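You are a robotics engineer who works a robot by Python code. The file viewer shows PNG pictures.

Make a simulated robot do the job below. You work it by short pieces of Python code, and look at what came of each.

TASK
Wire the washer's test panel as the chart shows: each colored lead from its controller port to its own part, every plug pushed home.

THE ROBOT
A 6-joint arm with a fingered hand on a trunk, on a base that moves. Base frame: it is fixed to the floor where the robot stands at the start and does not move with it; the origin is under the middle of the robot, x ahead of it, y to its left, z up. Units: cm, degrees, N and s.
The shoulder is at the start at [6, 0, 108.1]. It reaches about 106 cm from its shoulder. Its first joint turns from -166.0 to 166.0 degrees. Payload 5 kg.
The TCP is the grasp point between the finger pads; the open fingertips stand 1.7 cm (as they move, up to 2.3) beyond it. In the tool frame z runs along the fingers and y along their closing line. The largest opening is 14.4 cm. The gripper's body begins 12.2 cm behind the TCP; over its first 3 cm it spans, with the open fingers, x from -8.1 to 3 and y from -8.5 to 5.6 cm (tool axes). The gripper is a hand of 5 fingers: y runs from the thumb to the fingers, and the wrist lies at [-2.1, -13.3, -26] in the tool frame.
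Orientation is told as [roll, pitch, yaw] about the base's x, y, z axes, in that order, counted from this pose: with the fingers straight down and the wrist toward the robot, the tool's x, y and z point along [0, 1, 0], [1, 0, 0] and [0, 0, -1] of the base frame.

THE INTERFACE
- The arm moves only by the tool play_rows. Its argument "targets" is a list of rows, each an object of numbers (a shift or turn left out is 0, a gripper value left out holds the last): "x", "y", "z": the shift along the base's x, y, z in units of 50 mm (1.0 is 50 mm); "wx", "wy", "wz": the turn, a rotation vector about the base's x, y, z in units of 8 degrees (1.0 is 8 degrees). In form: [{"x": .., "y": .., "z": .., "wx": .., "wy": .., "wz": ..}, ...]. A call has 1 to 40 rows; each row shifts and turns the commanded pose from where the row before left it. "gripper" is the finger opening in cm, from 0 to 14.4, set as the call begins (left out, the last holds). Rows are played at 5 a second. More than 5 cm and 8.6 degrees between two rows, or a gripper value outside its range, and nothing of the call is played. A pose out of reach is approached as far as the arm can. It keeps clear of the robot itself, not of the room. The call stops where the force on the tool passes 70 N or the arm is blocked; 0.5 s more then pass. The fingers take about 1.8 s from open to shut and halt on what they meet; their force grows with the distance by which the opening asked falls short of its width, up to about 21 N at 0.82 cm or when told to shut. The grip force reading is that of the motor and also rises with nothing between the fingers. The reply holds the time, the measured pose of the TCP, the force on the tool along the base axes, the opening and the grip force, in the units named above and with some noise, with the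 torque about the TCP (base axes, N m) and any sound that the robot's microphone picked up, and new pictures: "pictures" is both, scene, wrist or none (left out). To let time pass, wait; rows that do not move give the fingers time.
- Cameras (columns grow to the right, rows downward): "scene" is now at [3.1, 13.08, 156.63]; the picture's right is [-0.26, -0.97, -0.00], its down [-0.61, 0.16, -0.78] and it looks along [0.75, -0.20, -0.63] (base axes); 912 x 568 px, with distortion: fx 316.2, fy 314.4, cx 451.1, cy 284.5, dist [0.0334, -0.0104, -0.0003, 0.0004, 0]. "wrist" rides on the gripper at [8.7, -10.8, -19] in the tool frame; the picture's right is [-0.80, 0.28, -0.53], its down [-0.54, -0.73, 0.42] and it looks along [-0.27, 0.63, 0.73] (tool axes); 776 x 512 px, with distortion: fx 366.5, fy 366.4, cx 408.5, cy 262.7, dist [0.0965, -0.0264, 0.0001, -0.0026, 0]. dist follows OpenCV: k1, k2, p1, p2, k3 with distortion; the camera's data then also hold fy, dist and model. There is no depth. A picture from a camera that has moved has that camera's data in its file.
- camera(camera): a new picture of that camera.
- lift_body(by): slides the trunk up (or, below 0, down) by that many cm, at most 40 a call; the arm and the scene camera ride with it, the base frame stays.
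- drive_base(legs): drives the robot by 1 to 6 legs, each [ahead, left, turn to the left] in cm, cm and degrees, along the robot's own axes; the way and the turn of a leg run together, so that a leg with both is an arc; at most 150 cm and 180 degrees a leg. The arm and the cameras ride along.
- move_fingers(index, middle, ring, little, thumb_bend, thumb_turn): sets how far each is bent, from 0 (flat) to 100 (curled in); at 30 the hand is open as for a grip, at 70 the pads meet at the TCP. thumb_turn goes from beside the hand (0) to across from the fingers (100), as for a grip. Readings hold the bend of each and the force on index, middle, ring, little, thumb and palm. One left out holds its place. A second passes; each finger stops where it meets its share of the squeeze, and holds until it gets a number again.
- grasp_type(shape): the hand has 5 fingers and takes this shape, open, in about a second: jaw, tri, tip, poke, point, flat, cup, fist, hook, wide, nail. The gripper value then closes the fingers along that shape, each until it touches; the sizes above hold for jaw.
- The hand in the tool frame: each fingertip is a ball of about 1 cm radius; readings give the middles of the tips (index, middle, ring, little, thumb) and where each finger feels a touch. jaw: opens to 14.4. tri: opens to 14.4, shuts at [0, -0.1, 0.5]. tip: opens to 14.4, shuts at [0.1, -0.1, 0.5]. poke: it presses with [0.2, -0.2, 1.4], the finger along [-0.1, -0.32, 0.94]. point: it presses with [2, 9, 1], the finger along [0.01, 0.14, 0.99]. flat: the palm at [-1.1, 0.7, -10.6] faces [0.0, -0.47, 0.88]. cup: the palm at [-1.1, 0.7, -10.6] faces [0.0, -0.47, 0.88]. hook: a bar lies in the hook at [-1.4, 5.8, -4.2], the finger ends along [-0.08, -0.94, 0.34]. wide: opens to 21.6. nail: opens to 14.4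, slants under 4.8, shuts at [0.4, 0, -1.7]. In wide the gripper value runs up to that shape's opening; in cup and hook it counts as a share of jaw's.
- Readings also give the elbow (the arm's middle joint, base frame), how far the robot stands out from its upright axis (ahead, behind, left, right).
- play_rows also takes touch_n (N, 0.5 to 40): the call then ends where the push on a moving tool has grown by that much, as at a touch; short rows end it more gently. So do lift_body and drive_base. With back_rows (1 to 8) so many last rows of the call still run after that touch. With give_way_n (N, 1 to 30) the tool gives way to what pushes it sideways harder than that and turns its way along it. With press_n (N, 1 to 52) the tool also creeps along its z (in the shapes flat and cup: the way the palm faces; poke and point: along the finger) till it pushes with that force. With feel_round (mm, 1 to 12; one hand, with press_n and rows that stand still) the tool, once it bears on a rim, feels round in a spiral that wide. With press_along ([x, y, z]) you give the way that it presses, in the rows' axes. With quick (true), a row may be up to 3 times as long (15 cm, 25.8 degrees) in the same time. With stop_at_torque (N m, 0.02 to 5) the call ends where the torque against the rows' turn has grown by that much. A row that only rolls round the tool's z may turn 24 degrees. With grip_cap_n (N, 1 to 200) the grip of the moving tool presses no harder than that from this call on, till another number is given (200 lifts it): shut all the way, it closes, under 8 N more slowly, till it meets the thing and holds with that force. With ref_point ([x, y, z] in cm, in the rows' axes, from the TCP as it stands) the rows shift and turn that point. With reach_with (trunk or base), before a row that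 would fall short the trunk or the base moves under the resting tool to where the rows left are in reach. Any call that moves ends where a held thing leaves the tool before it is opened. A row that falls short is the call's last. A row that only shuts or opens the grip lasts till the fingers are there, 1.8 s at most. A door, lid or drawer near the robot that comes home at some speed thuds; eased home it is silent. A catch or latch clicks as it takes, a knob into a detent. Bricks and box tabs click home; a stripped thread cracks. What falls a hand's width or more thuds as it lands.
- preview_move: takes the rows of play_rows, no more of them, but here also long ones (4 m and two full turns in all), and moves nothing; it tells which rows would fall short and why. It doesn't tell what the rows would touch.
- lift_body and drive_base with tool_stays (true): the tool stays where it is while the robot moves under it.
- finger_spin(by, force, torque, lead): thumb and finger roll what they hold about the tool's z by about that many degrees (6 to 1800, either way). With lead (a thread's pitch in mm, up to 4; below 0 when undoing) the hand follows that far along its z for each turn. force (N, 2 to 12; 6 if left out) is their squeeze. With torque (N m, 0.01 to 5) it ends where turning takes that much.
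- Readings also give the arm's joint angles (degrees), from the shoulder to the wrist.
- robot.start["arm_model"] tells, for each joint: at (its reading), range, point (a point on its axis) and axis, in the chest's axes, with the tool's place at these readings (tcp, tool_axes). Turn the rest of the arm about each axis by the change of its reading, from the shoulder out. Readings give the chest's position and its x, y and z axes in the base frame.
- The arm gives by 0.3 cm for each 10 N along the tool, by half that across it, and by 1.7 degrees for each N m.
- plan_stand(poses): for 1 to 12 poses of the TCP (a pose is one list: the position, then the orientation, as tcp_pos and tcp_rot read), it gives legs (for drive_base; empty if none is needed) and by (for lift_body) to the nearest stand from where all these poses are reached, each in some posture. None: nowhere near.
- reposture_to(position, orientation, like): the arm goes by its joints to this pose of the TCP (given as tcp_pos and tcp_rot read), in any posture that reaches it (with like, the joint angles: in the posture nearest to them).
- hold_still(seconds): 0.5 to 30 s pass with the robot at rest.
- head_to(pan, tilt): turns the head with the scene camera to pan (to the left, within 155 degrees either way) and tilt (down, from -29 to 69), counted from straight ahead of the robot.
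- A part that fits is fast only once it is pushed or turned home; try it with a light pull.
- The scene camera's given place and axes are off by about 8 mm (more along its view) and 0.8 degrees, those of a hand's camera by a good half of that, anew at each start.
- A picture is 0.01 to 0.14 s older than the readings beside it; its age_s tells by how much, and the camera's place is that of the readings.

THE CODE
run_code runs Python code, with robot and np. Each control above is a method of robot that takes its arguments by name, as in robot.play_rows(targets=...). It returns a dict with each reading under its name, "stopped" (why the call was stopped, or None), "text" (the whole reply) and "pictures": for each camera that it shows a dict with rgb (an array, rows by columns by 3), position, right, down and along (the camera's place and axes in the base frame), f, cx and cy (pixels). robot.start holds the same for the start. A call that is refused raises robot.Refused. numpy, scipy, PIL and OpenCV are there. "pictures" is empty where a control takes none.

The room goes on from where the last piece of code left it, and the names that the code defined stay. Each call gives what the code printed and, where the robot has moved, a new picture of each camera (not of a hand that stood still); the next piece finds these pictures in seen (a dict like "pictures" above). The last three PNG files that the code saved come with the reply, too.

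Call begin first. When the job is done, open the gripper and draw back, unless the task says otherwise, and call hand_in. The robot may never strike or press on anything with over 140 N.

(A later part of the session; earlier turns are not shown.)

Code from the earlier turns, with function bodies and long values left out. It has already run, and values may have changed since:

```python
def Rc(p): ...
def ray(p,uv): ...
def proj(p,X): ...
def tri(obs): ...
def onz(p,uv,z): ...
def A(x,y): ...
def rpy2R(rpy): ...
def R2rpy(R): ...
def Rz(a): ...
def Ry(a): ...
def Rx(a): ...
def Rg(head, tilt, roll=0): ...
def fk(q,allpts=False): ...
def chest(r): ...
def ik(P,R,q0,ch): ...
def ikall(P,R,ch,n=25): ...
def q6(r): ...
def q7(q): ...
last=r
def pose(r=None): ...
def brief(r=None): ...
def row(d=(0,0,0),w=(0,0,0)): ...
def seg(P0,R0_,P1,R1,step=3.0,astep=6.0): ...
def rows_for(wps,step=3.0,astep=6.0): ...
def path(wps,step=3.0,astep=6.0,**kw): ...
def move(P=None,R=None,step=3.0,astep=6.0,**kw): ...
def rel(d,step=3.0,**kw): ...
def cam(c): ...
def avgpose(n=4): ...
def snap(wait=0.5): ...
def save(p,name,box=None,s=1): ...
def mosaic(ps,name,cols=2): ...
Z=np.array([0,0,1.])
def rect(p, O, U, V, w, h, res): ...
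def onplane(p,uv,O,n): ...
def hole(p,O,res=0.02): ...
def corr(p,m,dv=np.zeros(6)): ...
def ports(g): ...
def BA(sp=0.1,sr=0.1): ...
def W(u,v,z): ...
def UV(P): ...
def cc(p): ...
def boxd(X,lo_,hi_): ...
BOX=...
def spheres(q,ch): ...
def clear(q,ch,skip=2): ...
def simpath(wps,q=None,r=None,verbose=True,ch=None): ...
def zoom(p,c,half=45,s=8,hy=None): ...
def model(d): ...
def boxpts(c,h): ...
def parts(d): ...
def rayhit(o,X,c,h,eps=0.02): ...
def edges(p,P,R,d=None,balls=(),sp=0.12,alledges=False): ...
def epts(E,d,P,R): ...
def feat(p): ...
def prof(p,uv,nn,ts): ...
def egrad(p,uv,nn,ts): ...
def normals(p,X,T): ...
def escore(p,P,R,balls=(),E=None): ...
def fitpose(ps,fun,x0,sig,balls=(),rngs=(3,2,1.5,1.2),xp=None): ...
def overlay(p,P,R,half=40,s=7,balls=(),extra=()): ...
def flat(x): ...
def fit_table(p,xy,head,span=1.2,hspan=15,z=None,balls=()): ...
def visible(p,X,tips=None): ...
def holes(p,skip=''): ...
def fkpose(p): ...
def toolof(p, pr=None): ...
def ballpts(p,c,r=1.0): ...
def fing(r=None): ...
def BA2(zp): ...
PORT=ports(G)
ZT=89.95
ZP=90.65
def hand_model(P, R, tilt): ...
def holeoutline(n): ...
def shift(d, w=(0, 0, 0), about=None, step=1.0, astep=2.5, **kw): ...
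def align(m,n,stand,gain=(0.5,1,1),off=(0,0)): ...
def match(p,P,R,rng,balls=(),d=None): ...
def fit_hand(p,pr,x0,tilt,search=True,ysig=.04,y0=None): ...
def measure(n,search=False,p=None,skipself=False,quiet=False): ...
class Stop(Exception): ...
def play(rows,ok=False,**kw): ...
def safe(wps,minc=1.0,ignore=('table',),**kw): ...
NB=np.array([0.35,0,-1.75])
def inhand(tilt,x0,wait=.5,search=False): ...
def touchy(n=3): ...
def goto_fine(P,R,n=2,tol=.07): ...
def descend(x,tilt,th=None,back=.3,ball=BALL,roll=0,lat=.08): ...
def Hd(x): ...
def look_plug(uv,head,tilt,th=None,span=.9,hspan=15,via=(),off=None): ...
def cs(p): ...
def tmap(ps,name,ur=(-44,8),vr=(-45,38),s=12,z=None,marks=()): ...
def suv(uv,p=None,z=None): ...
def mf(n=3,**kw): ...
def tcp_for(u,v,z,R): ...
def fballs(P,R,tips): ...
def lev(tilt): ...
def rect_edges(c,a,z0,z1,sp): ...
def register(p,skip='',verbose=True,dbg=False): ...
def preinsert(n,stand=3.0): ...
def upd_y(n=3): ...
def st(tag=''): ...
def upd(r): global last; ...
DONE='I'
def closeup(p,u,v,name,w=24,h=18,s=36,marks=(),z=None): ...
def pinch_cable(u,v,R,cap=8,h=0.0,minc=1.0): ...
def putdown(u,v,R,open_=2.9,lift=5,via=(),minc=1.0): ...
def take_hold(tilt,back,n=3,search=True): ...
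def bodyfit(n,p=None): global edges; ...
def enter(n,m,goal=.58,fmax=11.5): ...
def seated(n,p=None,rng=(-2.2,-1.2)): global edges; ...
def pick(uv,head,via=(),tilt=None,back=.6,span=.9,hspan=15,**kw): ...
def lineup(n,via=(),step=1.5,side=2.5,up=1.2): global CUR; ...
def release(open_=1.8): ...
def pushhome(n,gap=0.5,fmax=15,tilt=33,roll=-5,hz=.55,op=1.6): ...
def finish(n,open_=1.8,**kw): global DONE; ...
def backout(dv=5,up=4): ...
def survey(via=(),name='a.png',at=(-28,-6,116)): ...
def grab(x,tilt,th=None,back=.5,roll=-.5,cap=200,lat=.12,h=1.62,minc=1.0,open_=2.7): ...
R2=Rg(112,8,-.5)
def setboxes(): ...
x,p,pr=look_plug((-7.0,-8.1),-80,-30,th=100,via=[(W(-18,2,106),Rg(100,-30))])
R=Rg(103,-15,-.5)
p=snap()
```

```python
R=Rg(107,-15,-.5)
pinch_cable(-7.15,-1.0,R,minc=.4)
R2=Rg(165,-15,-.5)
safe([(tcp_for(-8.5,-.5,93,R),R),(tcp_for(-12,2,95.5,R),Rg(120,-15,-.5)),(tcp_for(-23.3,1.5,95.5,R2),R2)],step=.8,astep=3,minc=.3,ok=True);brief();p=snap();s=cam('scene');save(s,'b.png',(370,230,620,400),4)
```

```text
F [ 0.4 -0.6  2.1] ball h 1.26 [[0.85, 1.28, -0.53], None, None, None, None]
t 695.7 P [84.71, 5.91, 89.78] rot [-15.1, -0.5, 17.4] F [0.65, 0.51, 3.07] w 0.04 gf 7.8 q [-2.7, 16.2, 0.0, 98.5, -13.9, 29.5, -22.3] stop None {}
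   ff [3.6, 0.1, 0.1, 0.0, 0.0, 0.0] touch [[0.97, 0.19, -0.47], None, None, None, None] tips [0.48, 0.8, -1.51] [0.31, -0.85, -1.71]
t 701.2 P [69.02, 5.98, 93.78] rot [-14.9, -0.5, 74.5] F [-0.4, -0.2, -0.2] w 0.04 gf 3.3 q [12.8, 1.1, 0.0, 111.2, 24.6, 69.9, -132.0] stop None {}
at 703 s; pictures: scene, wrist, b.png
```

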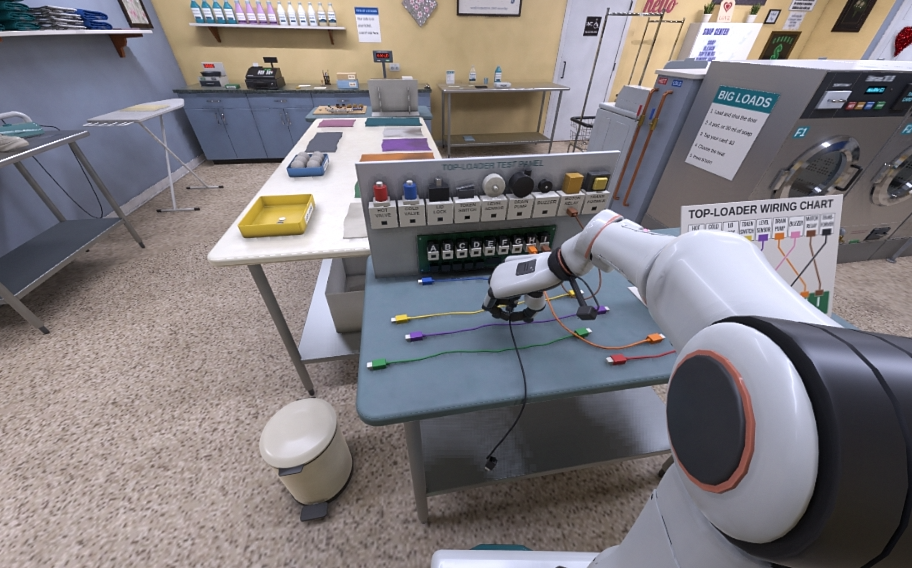

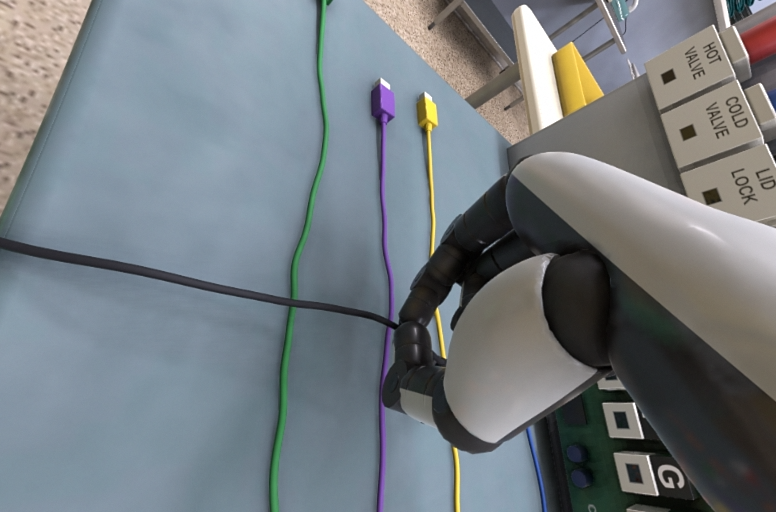

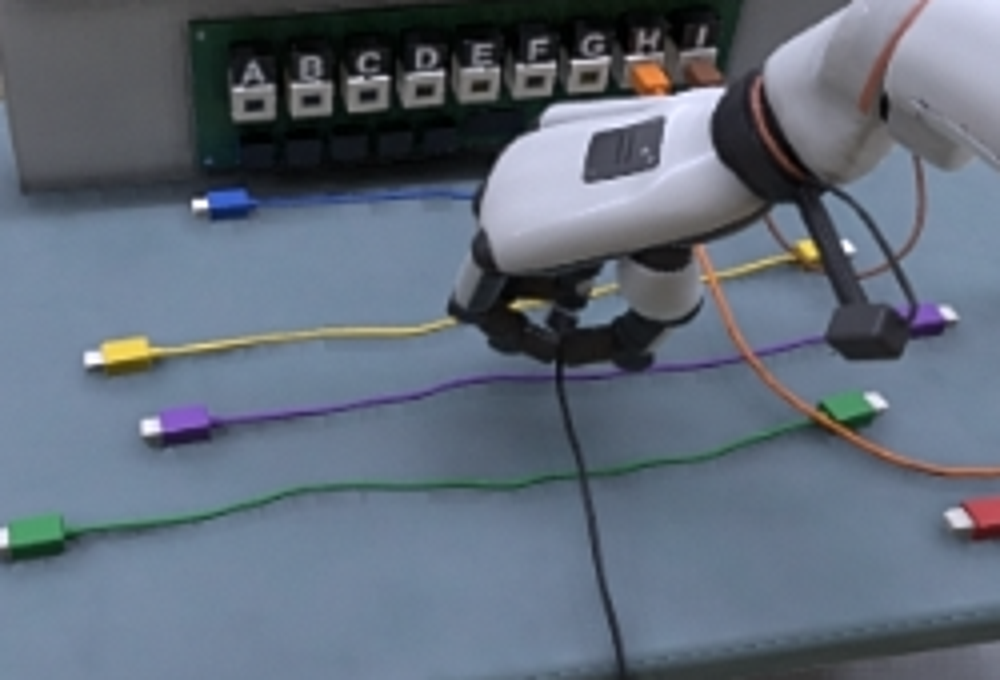

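```python
c1,C1=chest(last)
for dz in (0,12,20):
    ch=(c1+[0,0,dz],C1);q,e=ik(W(-25,-10,105),Rg(10,25),np.array([0,-10,110,-60,60,100.]),ch)
    for (u,v,h,t) in [(-30.7,-32,-78,33),(-30.7,-32,-78,18),(-33,-10,-80,33),(-33,-10,-80,18),(-26,-16,-70,33),(-20,-10,-60,25)]:
        R=Rg(h,t);q2,e,j,cl=simpath([(tcp_for(u,v,100,R),R),(tcp_for(u,v,ZT+1.6,R),R)],q=q,ch=ch,verbose=False)
        print(dz,(u,v,h,t),q2.round(),'err %.1f'%e,{k:v for k,v in cl.items() if v[0]<3 and k!='table'})
```

```text
0 (-30.7, -32, -78, 33) [ 14.  31.  84. -77. 112. 138.] err 0.0 {}
0 (-30.7, -32, -78, 18) [ 18.  34.  75. -72. 120. 118.] err 0.0 {'chart2': (0.0, 'h16')}
0 (-33, -10, -80, 33) [ -7.  21. 100. -71. 123. 151.] err 0.0 {}
0 (-33, -10, -80, 18) [ -1.  20.  96. -63. 124. 137.] err 0.0 {}
0 (-26, -16, -70, 33) [ -3.  27.  90. -76. 117. 142.] err 0.0 {}
0 (-20, -10, -60, 25) [ -8.  32.  80. -74. 121. 130.] err 0.0 {}
12 (-30.7, -32, -78, 33) [ 14.  40.  88. -71.  99. 153.] err 0.0 {}
12 (-30.7, -32, -78, 18) [ 18.  41.  81. -64. 104. 133.] err 0.0 {'chart2': (0.0, 'h16')}
12 (-33, -10, -80, 33) [ -7.  31. 103. -61. 105. 167.] err 0.0 {}
12 (-33, -10, -80, 18) [ -1.  28. 102. -52. 104. 152.] err 0.0 {}
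12 (-26, -16, -70, 33) [ -3.  37.  94. -68. 102. 158.] err 0.0 {}
12 (-20, -10, -60, 25) [ -8.  40.  85. -65. 105. 145.] err 0.0 {}
20 (-30.7, -32, -78, 33) [ 14.  48.  88. -69.  92. 161.] err 0.0 {}
20 (-30.7, -32, -78, 18) [ 18.  48.  82. -60.  95. 141.] err 0.0 {'chart2': (0.0, 'h16')}
20 (-33, -10, -80, 33) [ -6.  40. 101. -57.  98. 172.] err 1.2 {}
20 (-33, -10, -80, 18) [ -1.  37. 102. -48.  93. 160.] err 0.0 {}
20 (-26, -16, -70, 33) [ -3.  45.  93. -65.  94. 166.] err 0.0 {}
20 (-20, -10, -60, 25) [ -8.  47.  85. -62.  96. 153.] err 0.0 {}
at 703 s; pictures: none, as the robot has not moved
```

```python
R1=Rg(165,-15,-.5);R2=Rg(130,-15,-.5);R3=Rg(100,-15,-.5)
wps=[(tcp_for(-25,2,112,R1),R1),(tcp_for(-26,3,128,R2),R2),(tcp_for(-24,4,137,R3),R3)]
simpath(wps)
safe(wps,step=1.2,astep=3,ok=True);upd(robot.hold_still(seconds=2));brief()
```

```text
sim [-24.28   1.68 110.4 ] [  13.   -4.   94.   11.   92. -125.] err 0.00 jump 5 {}
  sim [-25.59   2.32 126.4 ] [  4.  -8.  75. -11.  92. -75.] err 0.00 jump 9 {}
  sim [-23.99   3.21 135.4 ] [-10.   6.  43. -49. 113. -47.] err 0.00 jump 9 {}
t 715.6 P [67.23, 7.96, 135.48] rot [-15.4, -0.8, 10.0] F [0.06, 0.17, -0.33] w 0.04 gf 3.7 q [-10.4, 5.1, 0.0, 43.9, -49.3, 112.5, -46.5] stop None {}
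at 716 s; pictures: scene, wrist
```

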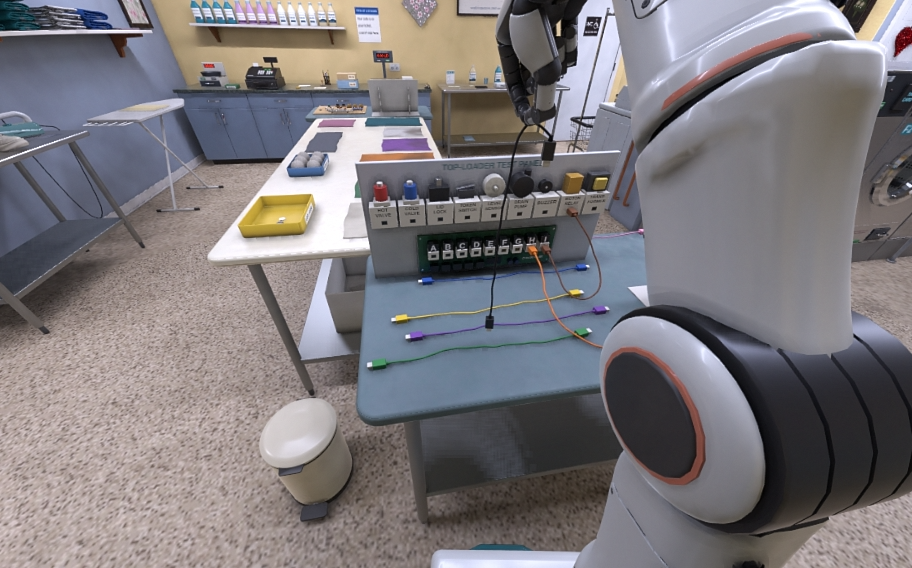

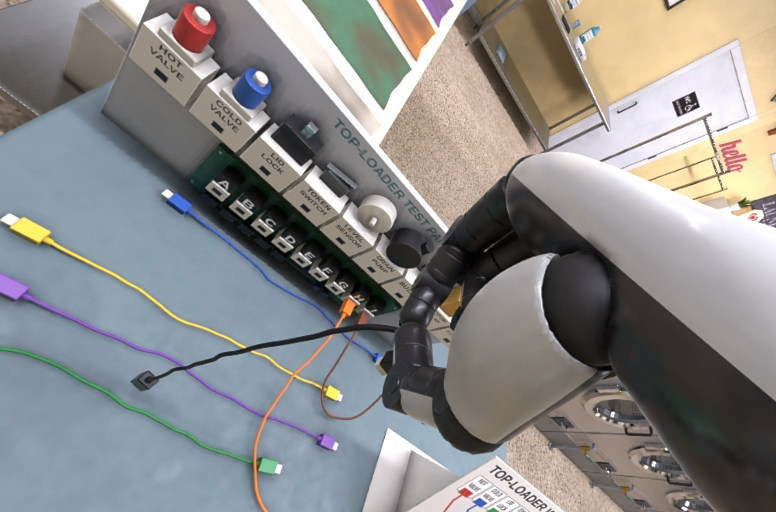

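```python
s=cam('scene');p=snap()
X,e=tri([(cs(s),(489.5,322)),(cc(p),(146,381))]);print('L',UV(X),e)
X2,e=tri([(cs(s),(548.5,151)),(cc(p),(386,364))]);print('R',UV(X2),e,'pinch',UV(pose()[0]+pose()[1]@NB))
mosaic([zoom(s,(489,318),20,10),zoom(p,(146,381),20,10),zoom(s,(540,138),40,5)],'a.png',3)
```

```text
L [-24.95   6.56  95.78] [0.1, 0.1]
R [-23.94   0.38 131.4 ] [3.1, 6.1] pinch [-23.92   4.04 137.07]
at 716 s; pictures: scene, wrist, a.png
```

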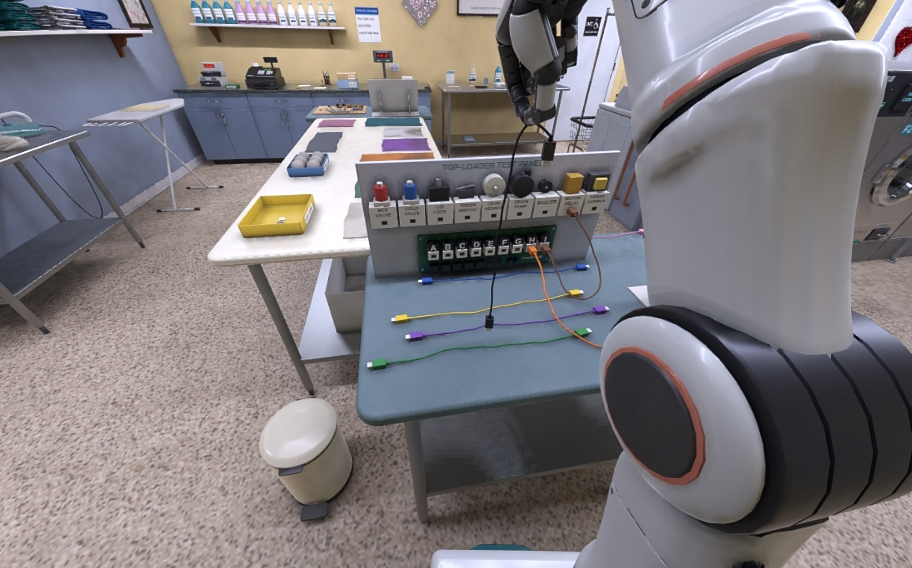

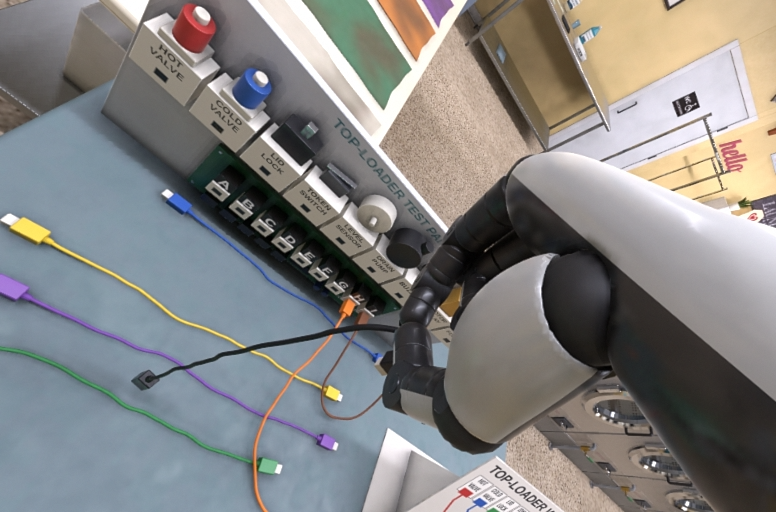

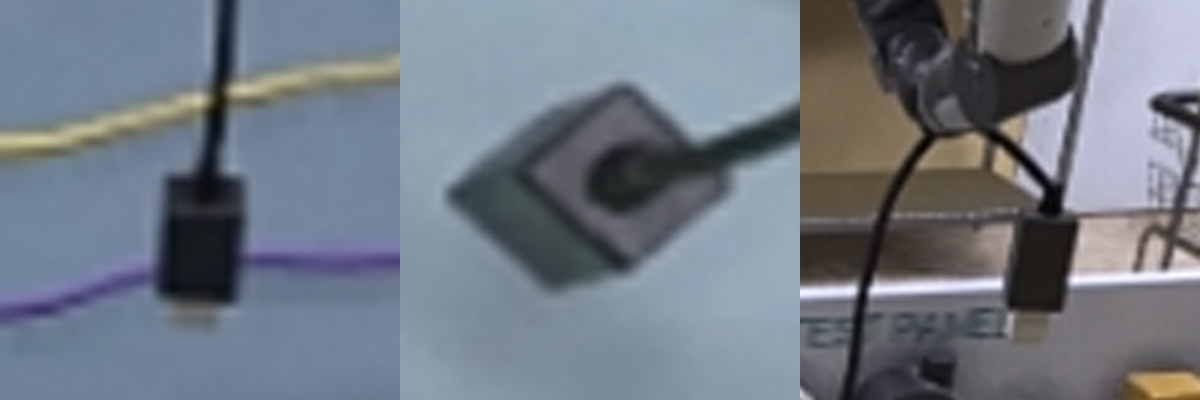

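```python
R1=Rg(55,0,-.5);R2=Rg(10,5,-.5)
wps=[(tcp_for(-28,14,136.5,R1),R1),(tcp_for(-34,27,135.5,R2),R2)]
wps2=[(tcp_for(-34,26,133,R2),R2),(tcp_for(-34,20,128.5,R2),R2),(tcp_for(-32,6,113,R2),R2),(tcp_for(-30,-4,101,R2),R2)]
q,e,j,cl=simpath(wps+wps2)
```

```text
sim [-28.24  13.74 134.75] [-32.   7.  42. -92. 142.  -7.] err 0.00 jump 6 {}
  sim [-34.2   26.98 133.73] [ -52.    2.   61. -116.  164.   34.] err 9.70 jump 13 {}
  sim [-34.2   25.98 131.23] [ -51.    1.   64. -115.  164.   35.] err 9.70 jump 13 {}
  sim [-34.2   19.98 126.73] [ -45.   -2.   70. -114.  164.   33.] err 9.70 jump 13 {}
  sim [-32.2    5.98 111.23] [-27. -10.  99. -79. 121.  64.] err 9.70 jump 14 {}
  sim [-30.2   -4.02  99.23] [-12. -10. 115. -66.  90.  78.] err 9.70 jump 14 {}
at 716 s; pictures: none, as the robot has not moved
```

```python
r=upd(robot.lift_body(by=20,tool_stays=True));brief();print(r['chest position'])
q,e,j,cl=simpath(wps+wps2)
if e<.1:
    safe(wps,step=1.0,astep=3,ok=True);upd(robot.hold_still(seconds=3));s=cam('scene');p=snap();brief()
```

```text
t 719.5 P [67.08, 7.96, 135.37] rot [-15.5, -0.7, 9.9] F [0.9, -0.2, 0.1] w 0.04 gf 3.2 q [-10.4, -13.7, 0.0, 95.7, -33.9, 70.7, -21.4] stop None {}
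[11.96, 4.08, 115.91]
  sim [-28.24  13.74 134.75] [-32. -12.  95. -65.  99.  37.] err 0.00 jump 8 {}
  sim [-34.2   26.98 133.73] [ -53.    5.   78. -104.  160.   54.] err 0.00 jump 9 {}
  sim [-34.2   25.98 131.23] [-52.   3.  84. -94. 149.  65.] err 0.00 jump 11 {}
  sim [-34.2   19.98 126.73] [-46.  -4.  98. -81. 131.  77.] err 0.00 jump 11 {}
  sim [-32.2    5.98 111.23] [-28.  -7. 123. -65.  90.  96.] err 0.00 jump 11 {}
  sim [-30.2   -4.02  99.23] [-12.   4. 130. -66.  63. 110.] err 0.00 jump 11 {}
t 730.8 P [53.14, 29.67, 133.88] rot [5.1, -0.6, -79.7] F [-0.03, 0.12, -0.02] w 0.04 gf 3.3 q [-53.2, 5.5, 0.0, 77.7, -104.0, 159.8, 54.1] stop None {}
at 731 s; pictures: scene, wrist
```

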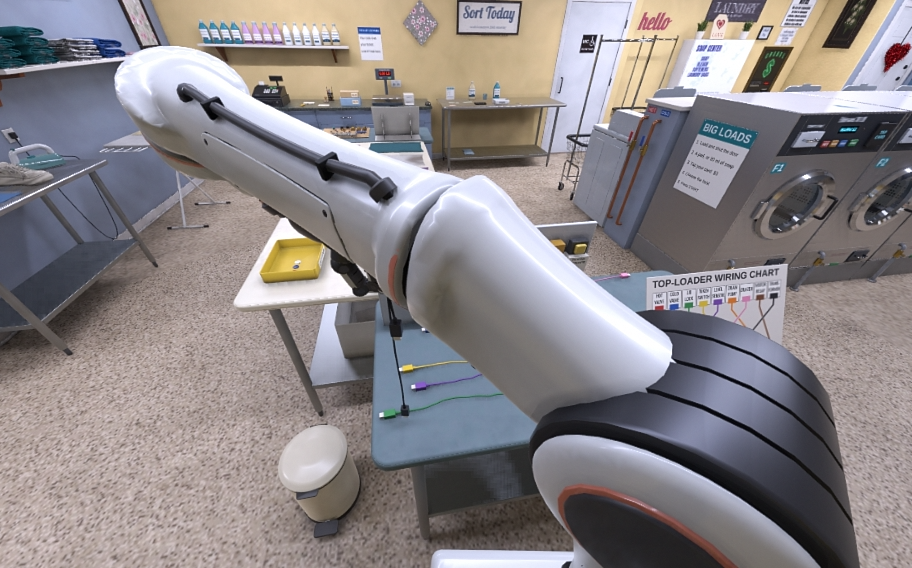

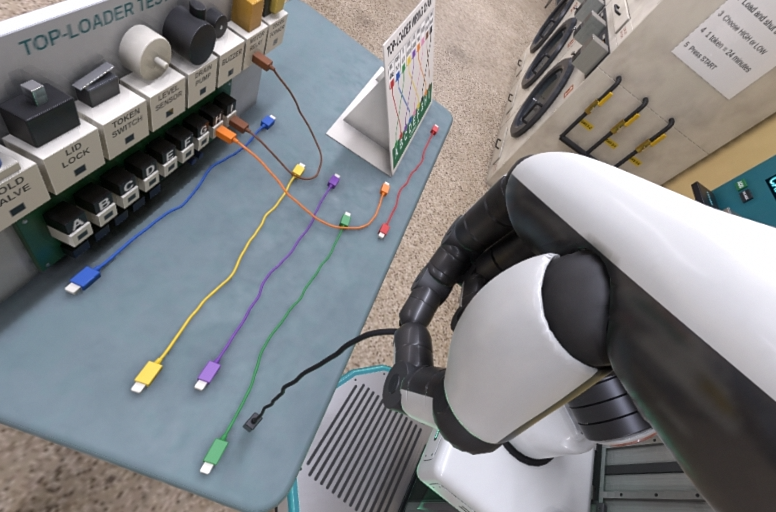

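```python
X,e=tri([(cs(s),(404.5,410)),(cc(p),(253,422))]);print('L',UV(X),e)
du=-33-UV(X)[0];print(du)
wps2=[(tcp_for(-34+du,26,133,R2),R2),(tcp_for(-34+du,19,128.5,R2),R2),(tcp_for(-33,5,113,R2),R2),(tcp_for(-30.5,-5,101,R2),R2)]
safe(wps2,step=.8,astep=3,ok=True);upd(robot.hold_still(seconds=1));brief();s=cam('scene');save(s,'b.png',(360,330,600,480),5)
```

```text
L [-30.55  27.33  94.77] [0.1, 0.1]
-2.449475949904997
t 746.1 P [62.1, -1.53, 99.43] rot [5.3, -0.4, -80.4] F [-0.03, 0.29, -0.36] w 0.04 gf 3.8 q [-10.7, 3.7, 0.0, 130.9, -66.4, 62.2, 109.5] stop None {}
at 746 s; pictures: scene, wrist, b.png
```

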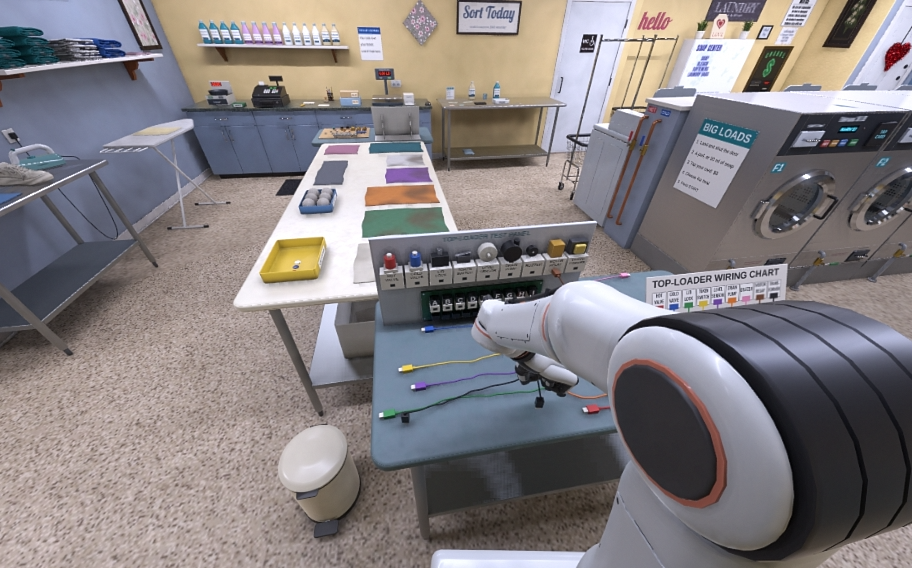

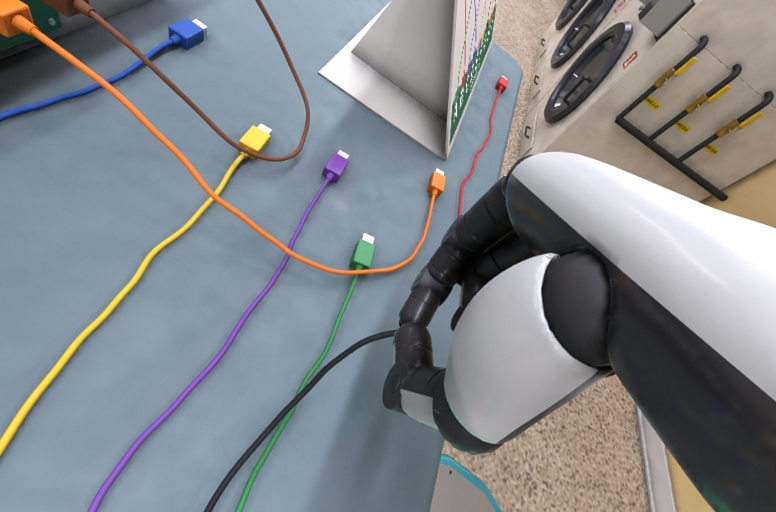

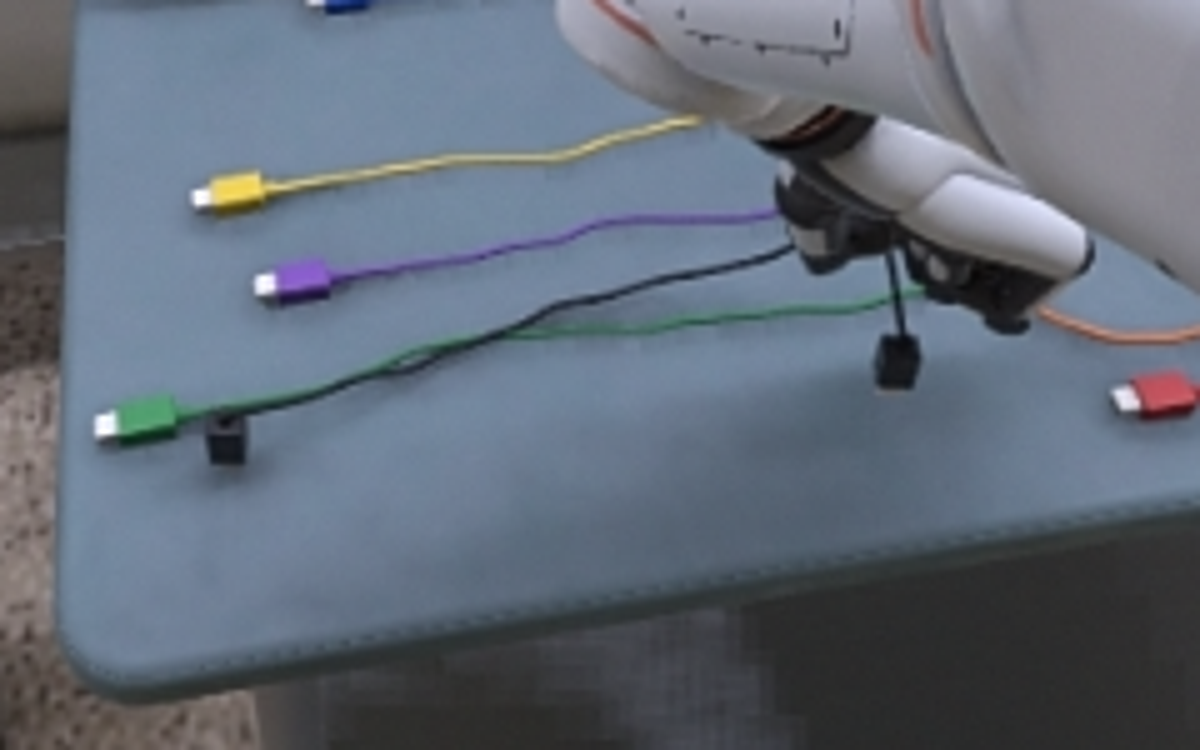

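```python
safe([(tcp_for(-30.5,-10.5,100.5,R2),R2)],step=.5,ok=True);upd(robot.hold_still(seconds=1));s=cam('scene');a=zoom(s,(490,410),125,4,hy=50)
safe([(tcp_for(-30.5,-10.5,98,R2),R2),(tcp_for(-30.5,-7,96.2,R2),R2),(tcp_for(-30.5,-4.5,93.5,R2),R2)],step=.4,ok=True);upd(robot.hold_still(seconds=1));s=cam('scene');mosaic([a,zoom(s,(490,410),125,4,hy=50)],'b.png',1);brief()
```

```text
t 756.5 P [61.89, -0.74, 91.77] rot [4.6, -0.4, -79.9] F [0.22, -0.17, 0.03] w 0.04 gf 3.2 q [-11.9, 13.7, 0.0, 132.4, -71.1, 54.9, 123.5] stop None {}
at 757 s; pictures: scene, wrist, b.png
```

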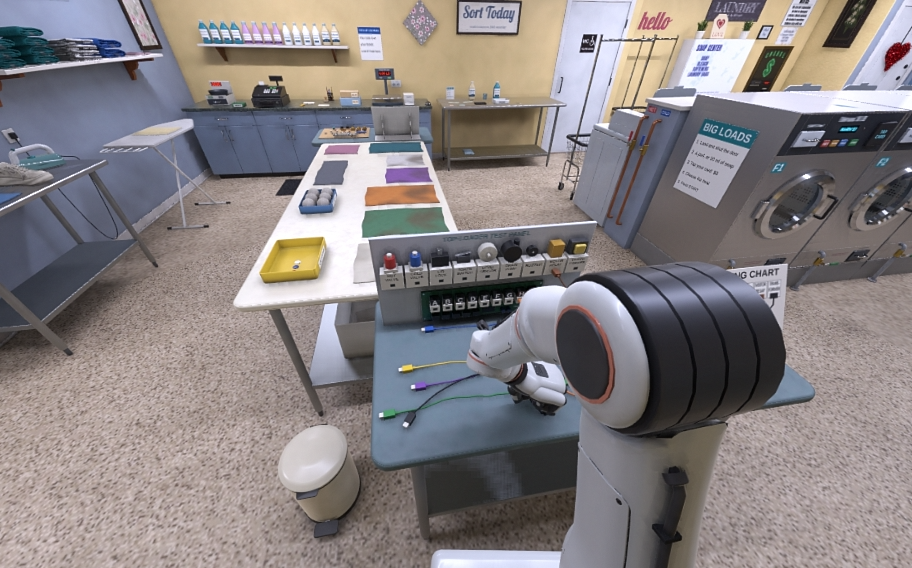

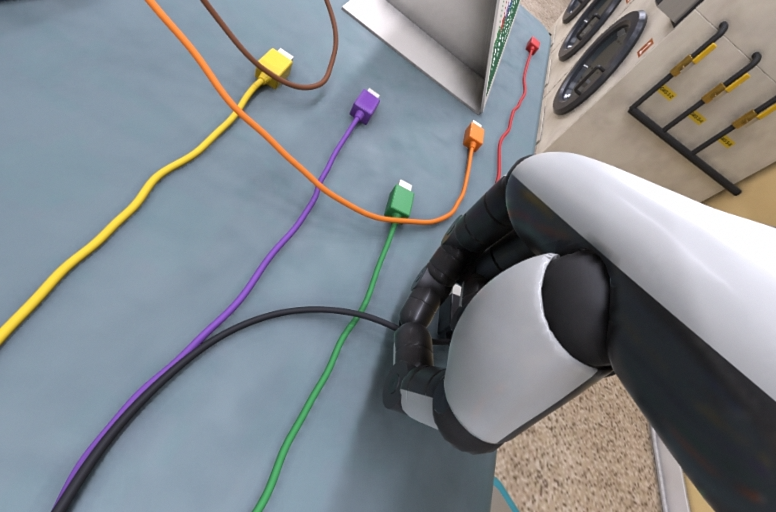

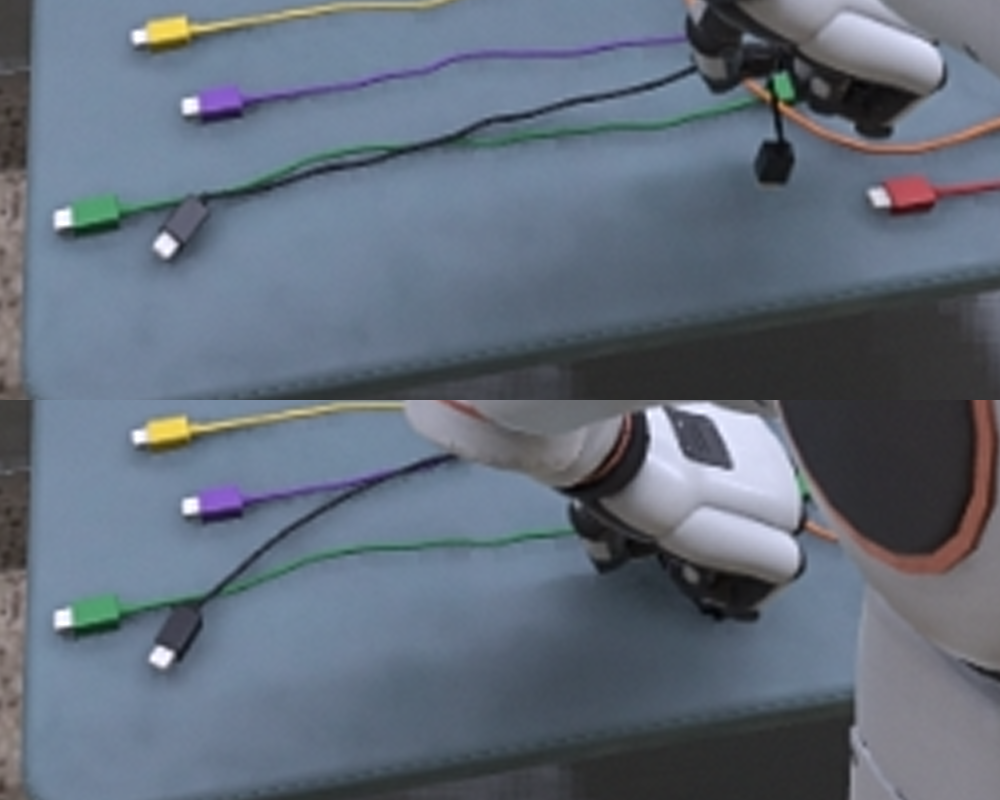

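```python
R3=Rg(70,5,-.5)
safe([(tcp_for(-30.3,-3,92.6,R3),R3),(tcp_for(-30.3,-3,91.7,R3),R3)],step=.5,astep=3,ok=True);p=snap();s=cam('scene');a=zoom(s,(490,410),125,4,hy=50);mosaic([a],'b.png',1);brief()
```

```text
t 761.9 P [61.87, 0.47, 89.83] rot [5.2, -0.4, -20.1] F [-0.44, -0.42, -0.27] w 0.04 gf 3.5 q [6.1, 7.1, 0.0, 146.6, -162.5, 13.7, 170.1] stop None {}
at 762 s; pictures: scene, wrist, b.png
```

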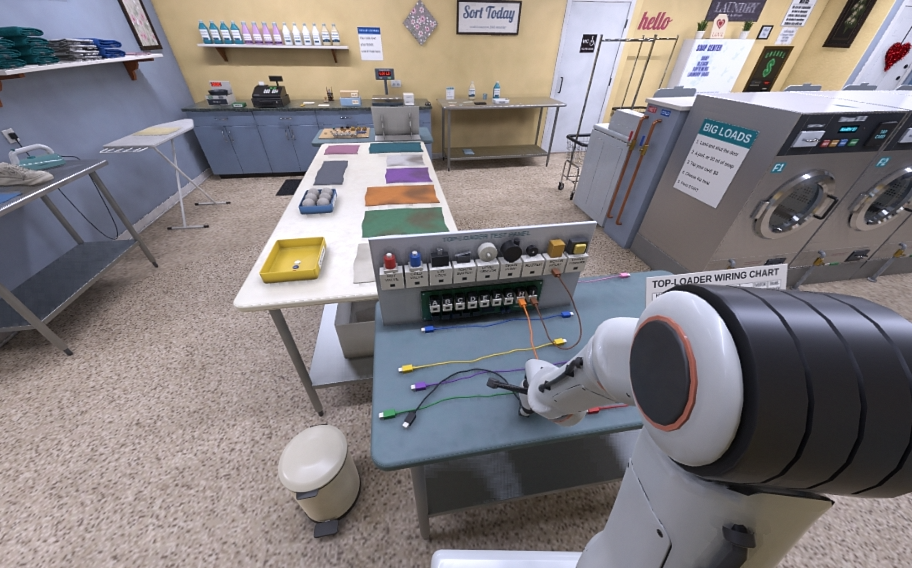

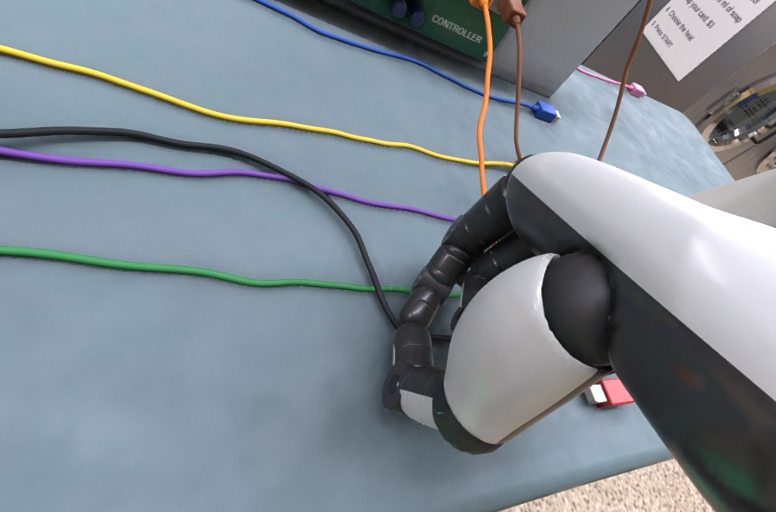

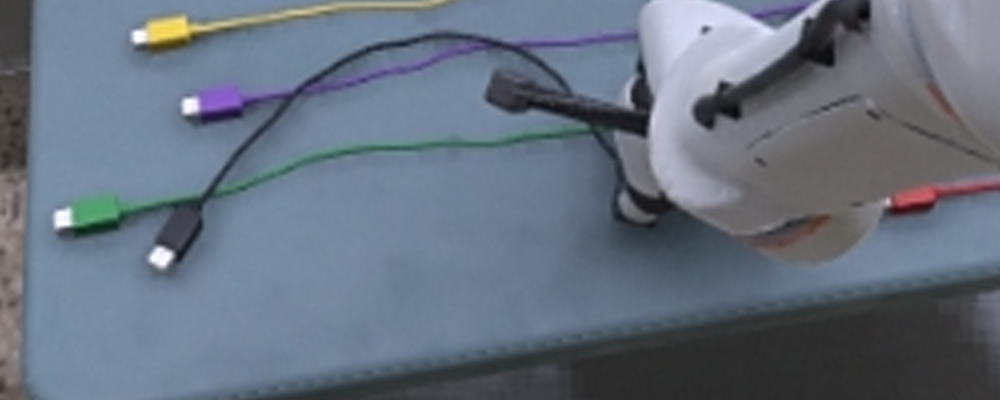

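```python
play([row()]*5,gripper=2.7,ok=True);rel([0,0,4],step=.8,ok=True);brief()
safe([(W(-28,-2,108),Rg(30,10))]);brief()
r=upd(robot.lift_body(by=-20,tool_stays=True));brief();print(r['chest position'])
p,s=survey(at=(-31,-4,116))
```

```text
t 765.2 P [61.9, 0.47, 93.95] rot [5.4, -0.5, -20.1] F [-0.2, -0.4, 0.2] w 2.74 gf 0.1 q [6.2, -0.4, 0.0, 146.3, -131.2, 6.3, 142.3] stop None {}
t 767.6 P [63.95, 2.28, 107.66] rot [9.8, 0.0, -59.9] F [-0.7, 0.5, -0.6] w 2.74 gf 0.1 q [-10.9, -10.6, 0.0, 132.4, -60.8, 53.7, 89.5] stop None {}
t 771.2 P [63.93, 2.26, 107.64] rot [9.8, -0.1, -59.8] F [0.0, 0.5, -0.1] w 2.74 gf 0.1 q [-10.8, -17.5, 0.0, 110.6, -57.3, 80.9, 58.5] stop None {}
[11.86, 3.93, 96.46]
at 775 s; pictures: scene, wrist, a.png
```

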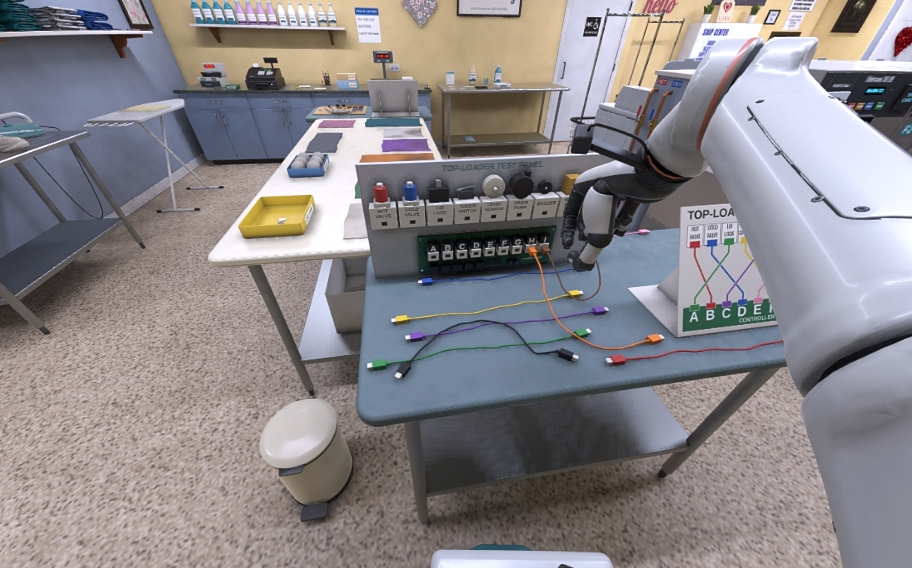

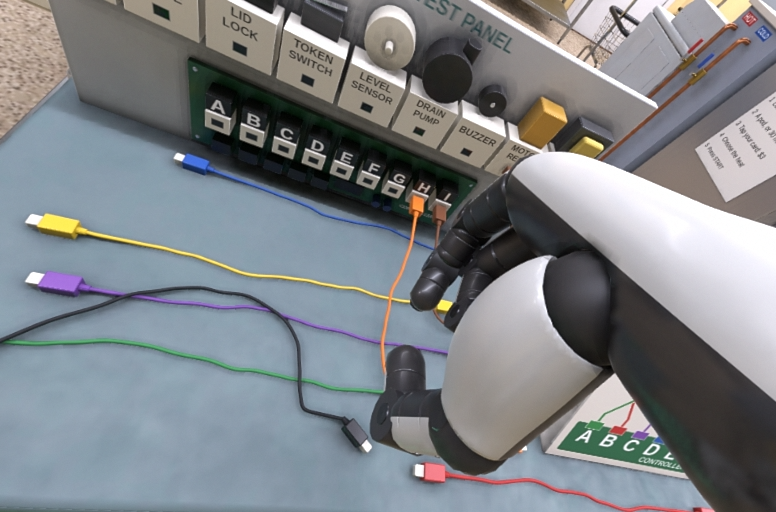

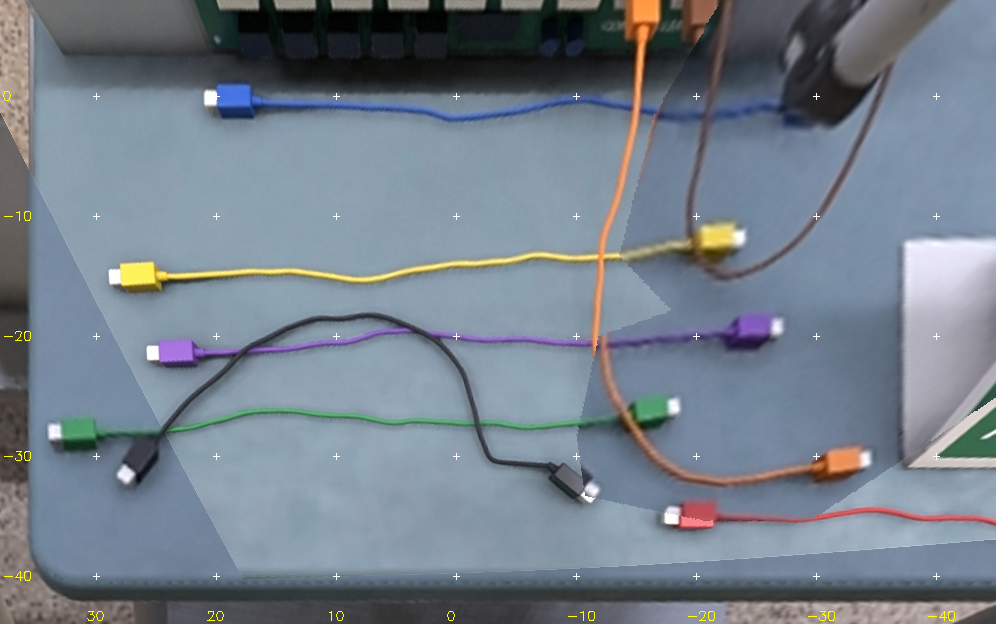

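```python
x,p,pr=look_plug((-32.5,-9.5),-115,0,th=65);mosaic([overlay(pr,*flat(x))],'a.png',1);brief()
```

```text
plug [-32.31  -9.38  90.65] head -116.2 e 0.27
t 777.6 P [58.27, -5.11, 93.47] rot [-0.2, 0.2, -25.1] F [-0.07, 0.2, 0.09] w 2.74 gf 0.0 q [11.0, -25.5, 0.0, 135.7, -25.6, 40.5, 13.4] stop None {}
at 778 s; pictures: scene, wrist, a.png
```

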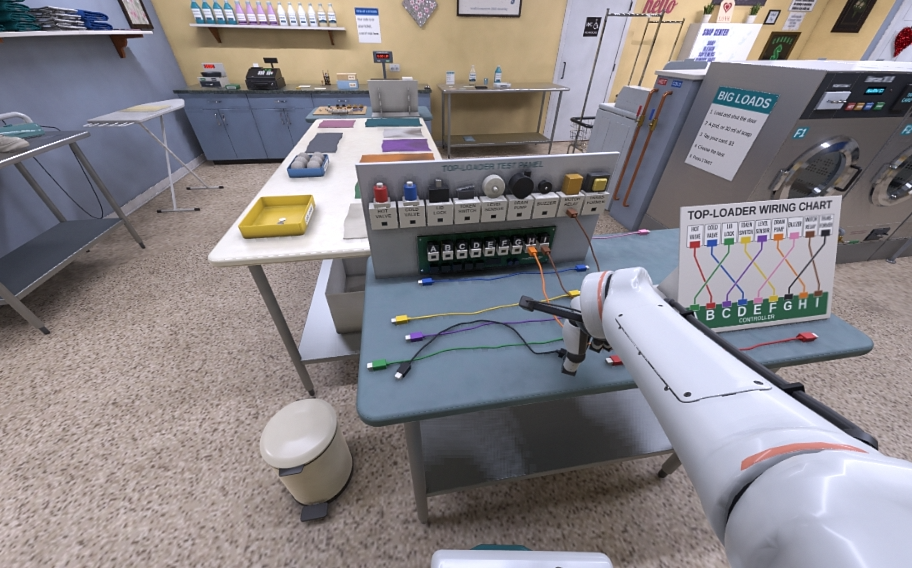

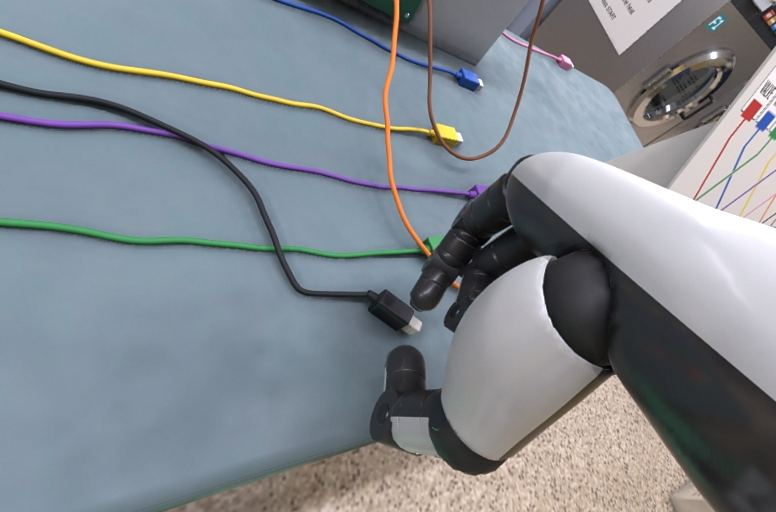

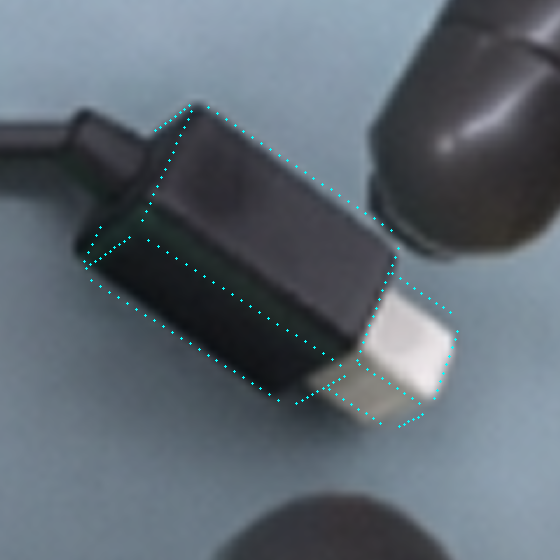

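```python
def side(x): return np.array([x[0],x[1],x[3]]),Rz(x[2])@Rx(90)
xs,e=fitpose([pr],side,[x[0],x[1],x[2],ZP+.24],np.array([1,1,20,.002]),rngs=(3,2.5,2,1.5,1.2));print(UV(side(xs)[0]),xs[2],e);ims=[overlay(pr,*side(xs))]
def topple(xs,th,dirn=1,dist=1.7,op=4.4):
    # dirn=+1: thumb nail pushes toward the index side
    R=Rg(th,0,0);y=R[:,1];half=op/2+.2
    c=np.r_[xs[:2],ZT+2.6]+dirn*y*(half-.63-.6);tgt=c-R@NB
    safe([(tgt+1.8*Z,R)],step=1.2,gripper=op);goto_fine(tgt+1.8*Z,R,1);r=rel([0,0,-1.8],step=.3,touch_n=3);goto_fine(tgt,R,1)
    rel(dirn*y*(.6+dist),step=.15,touch_n=4);mf();rel([0,0,3],step=1)
topple(xs,xs[2]+180);p=snap();pr=cc(p);closeup(p,-31,-9,'b.png',w=16,h=12,s=45);mosaic(ims,'a.png',1)
```

```text
[-32.34  -9.12  90.89] -119.87940106286672 0.17324018566097485
at 789 s; pictures: scene, wrist, b.png, a.png
```

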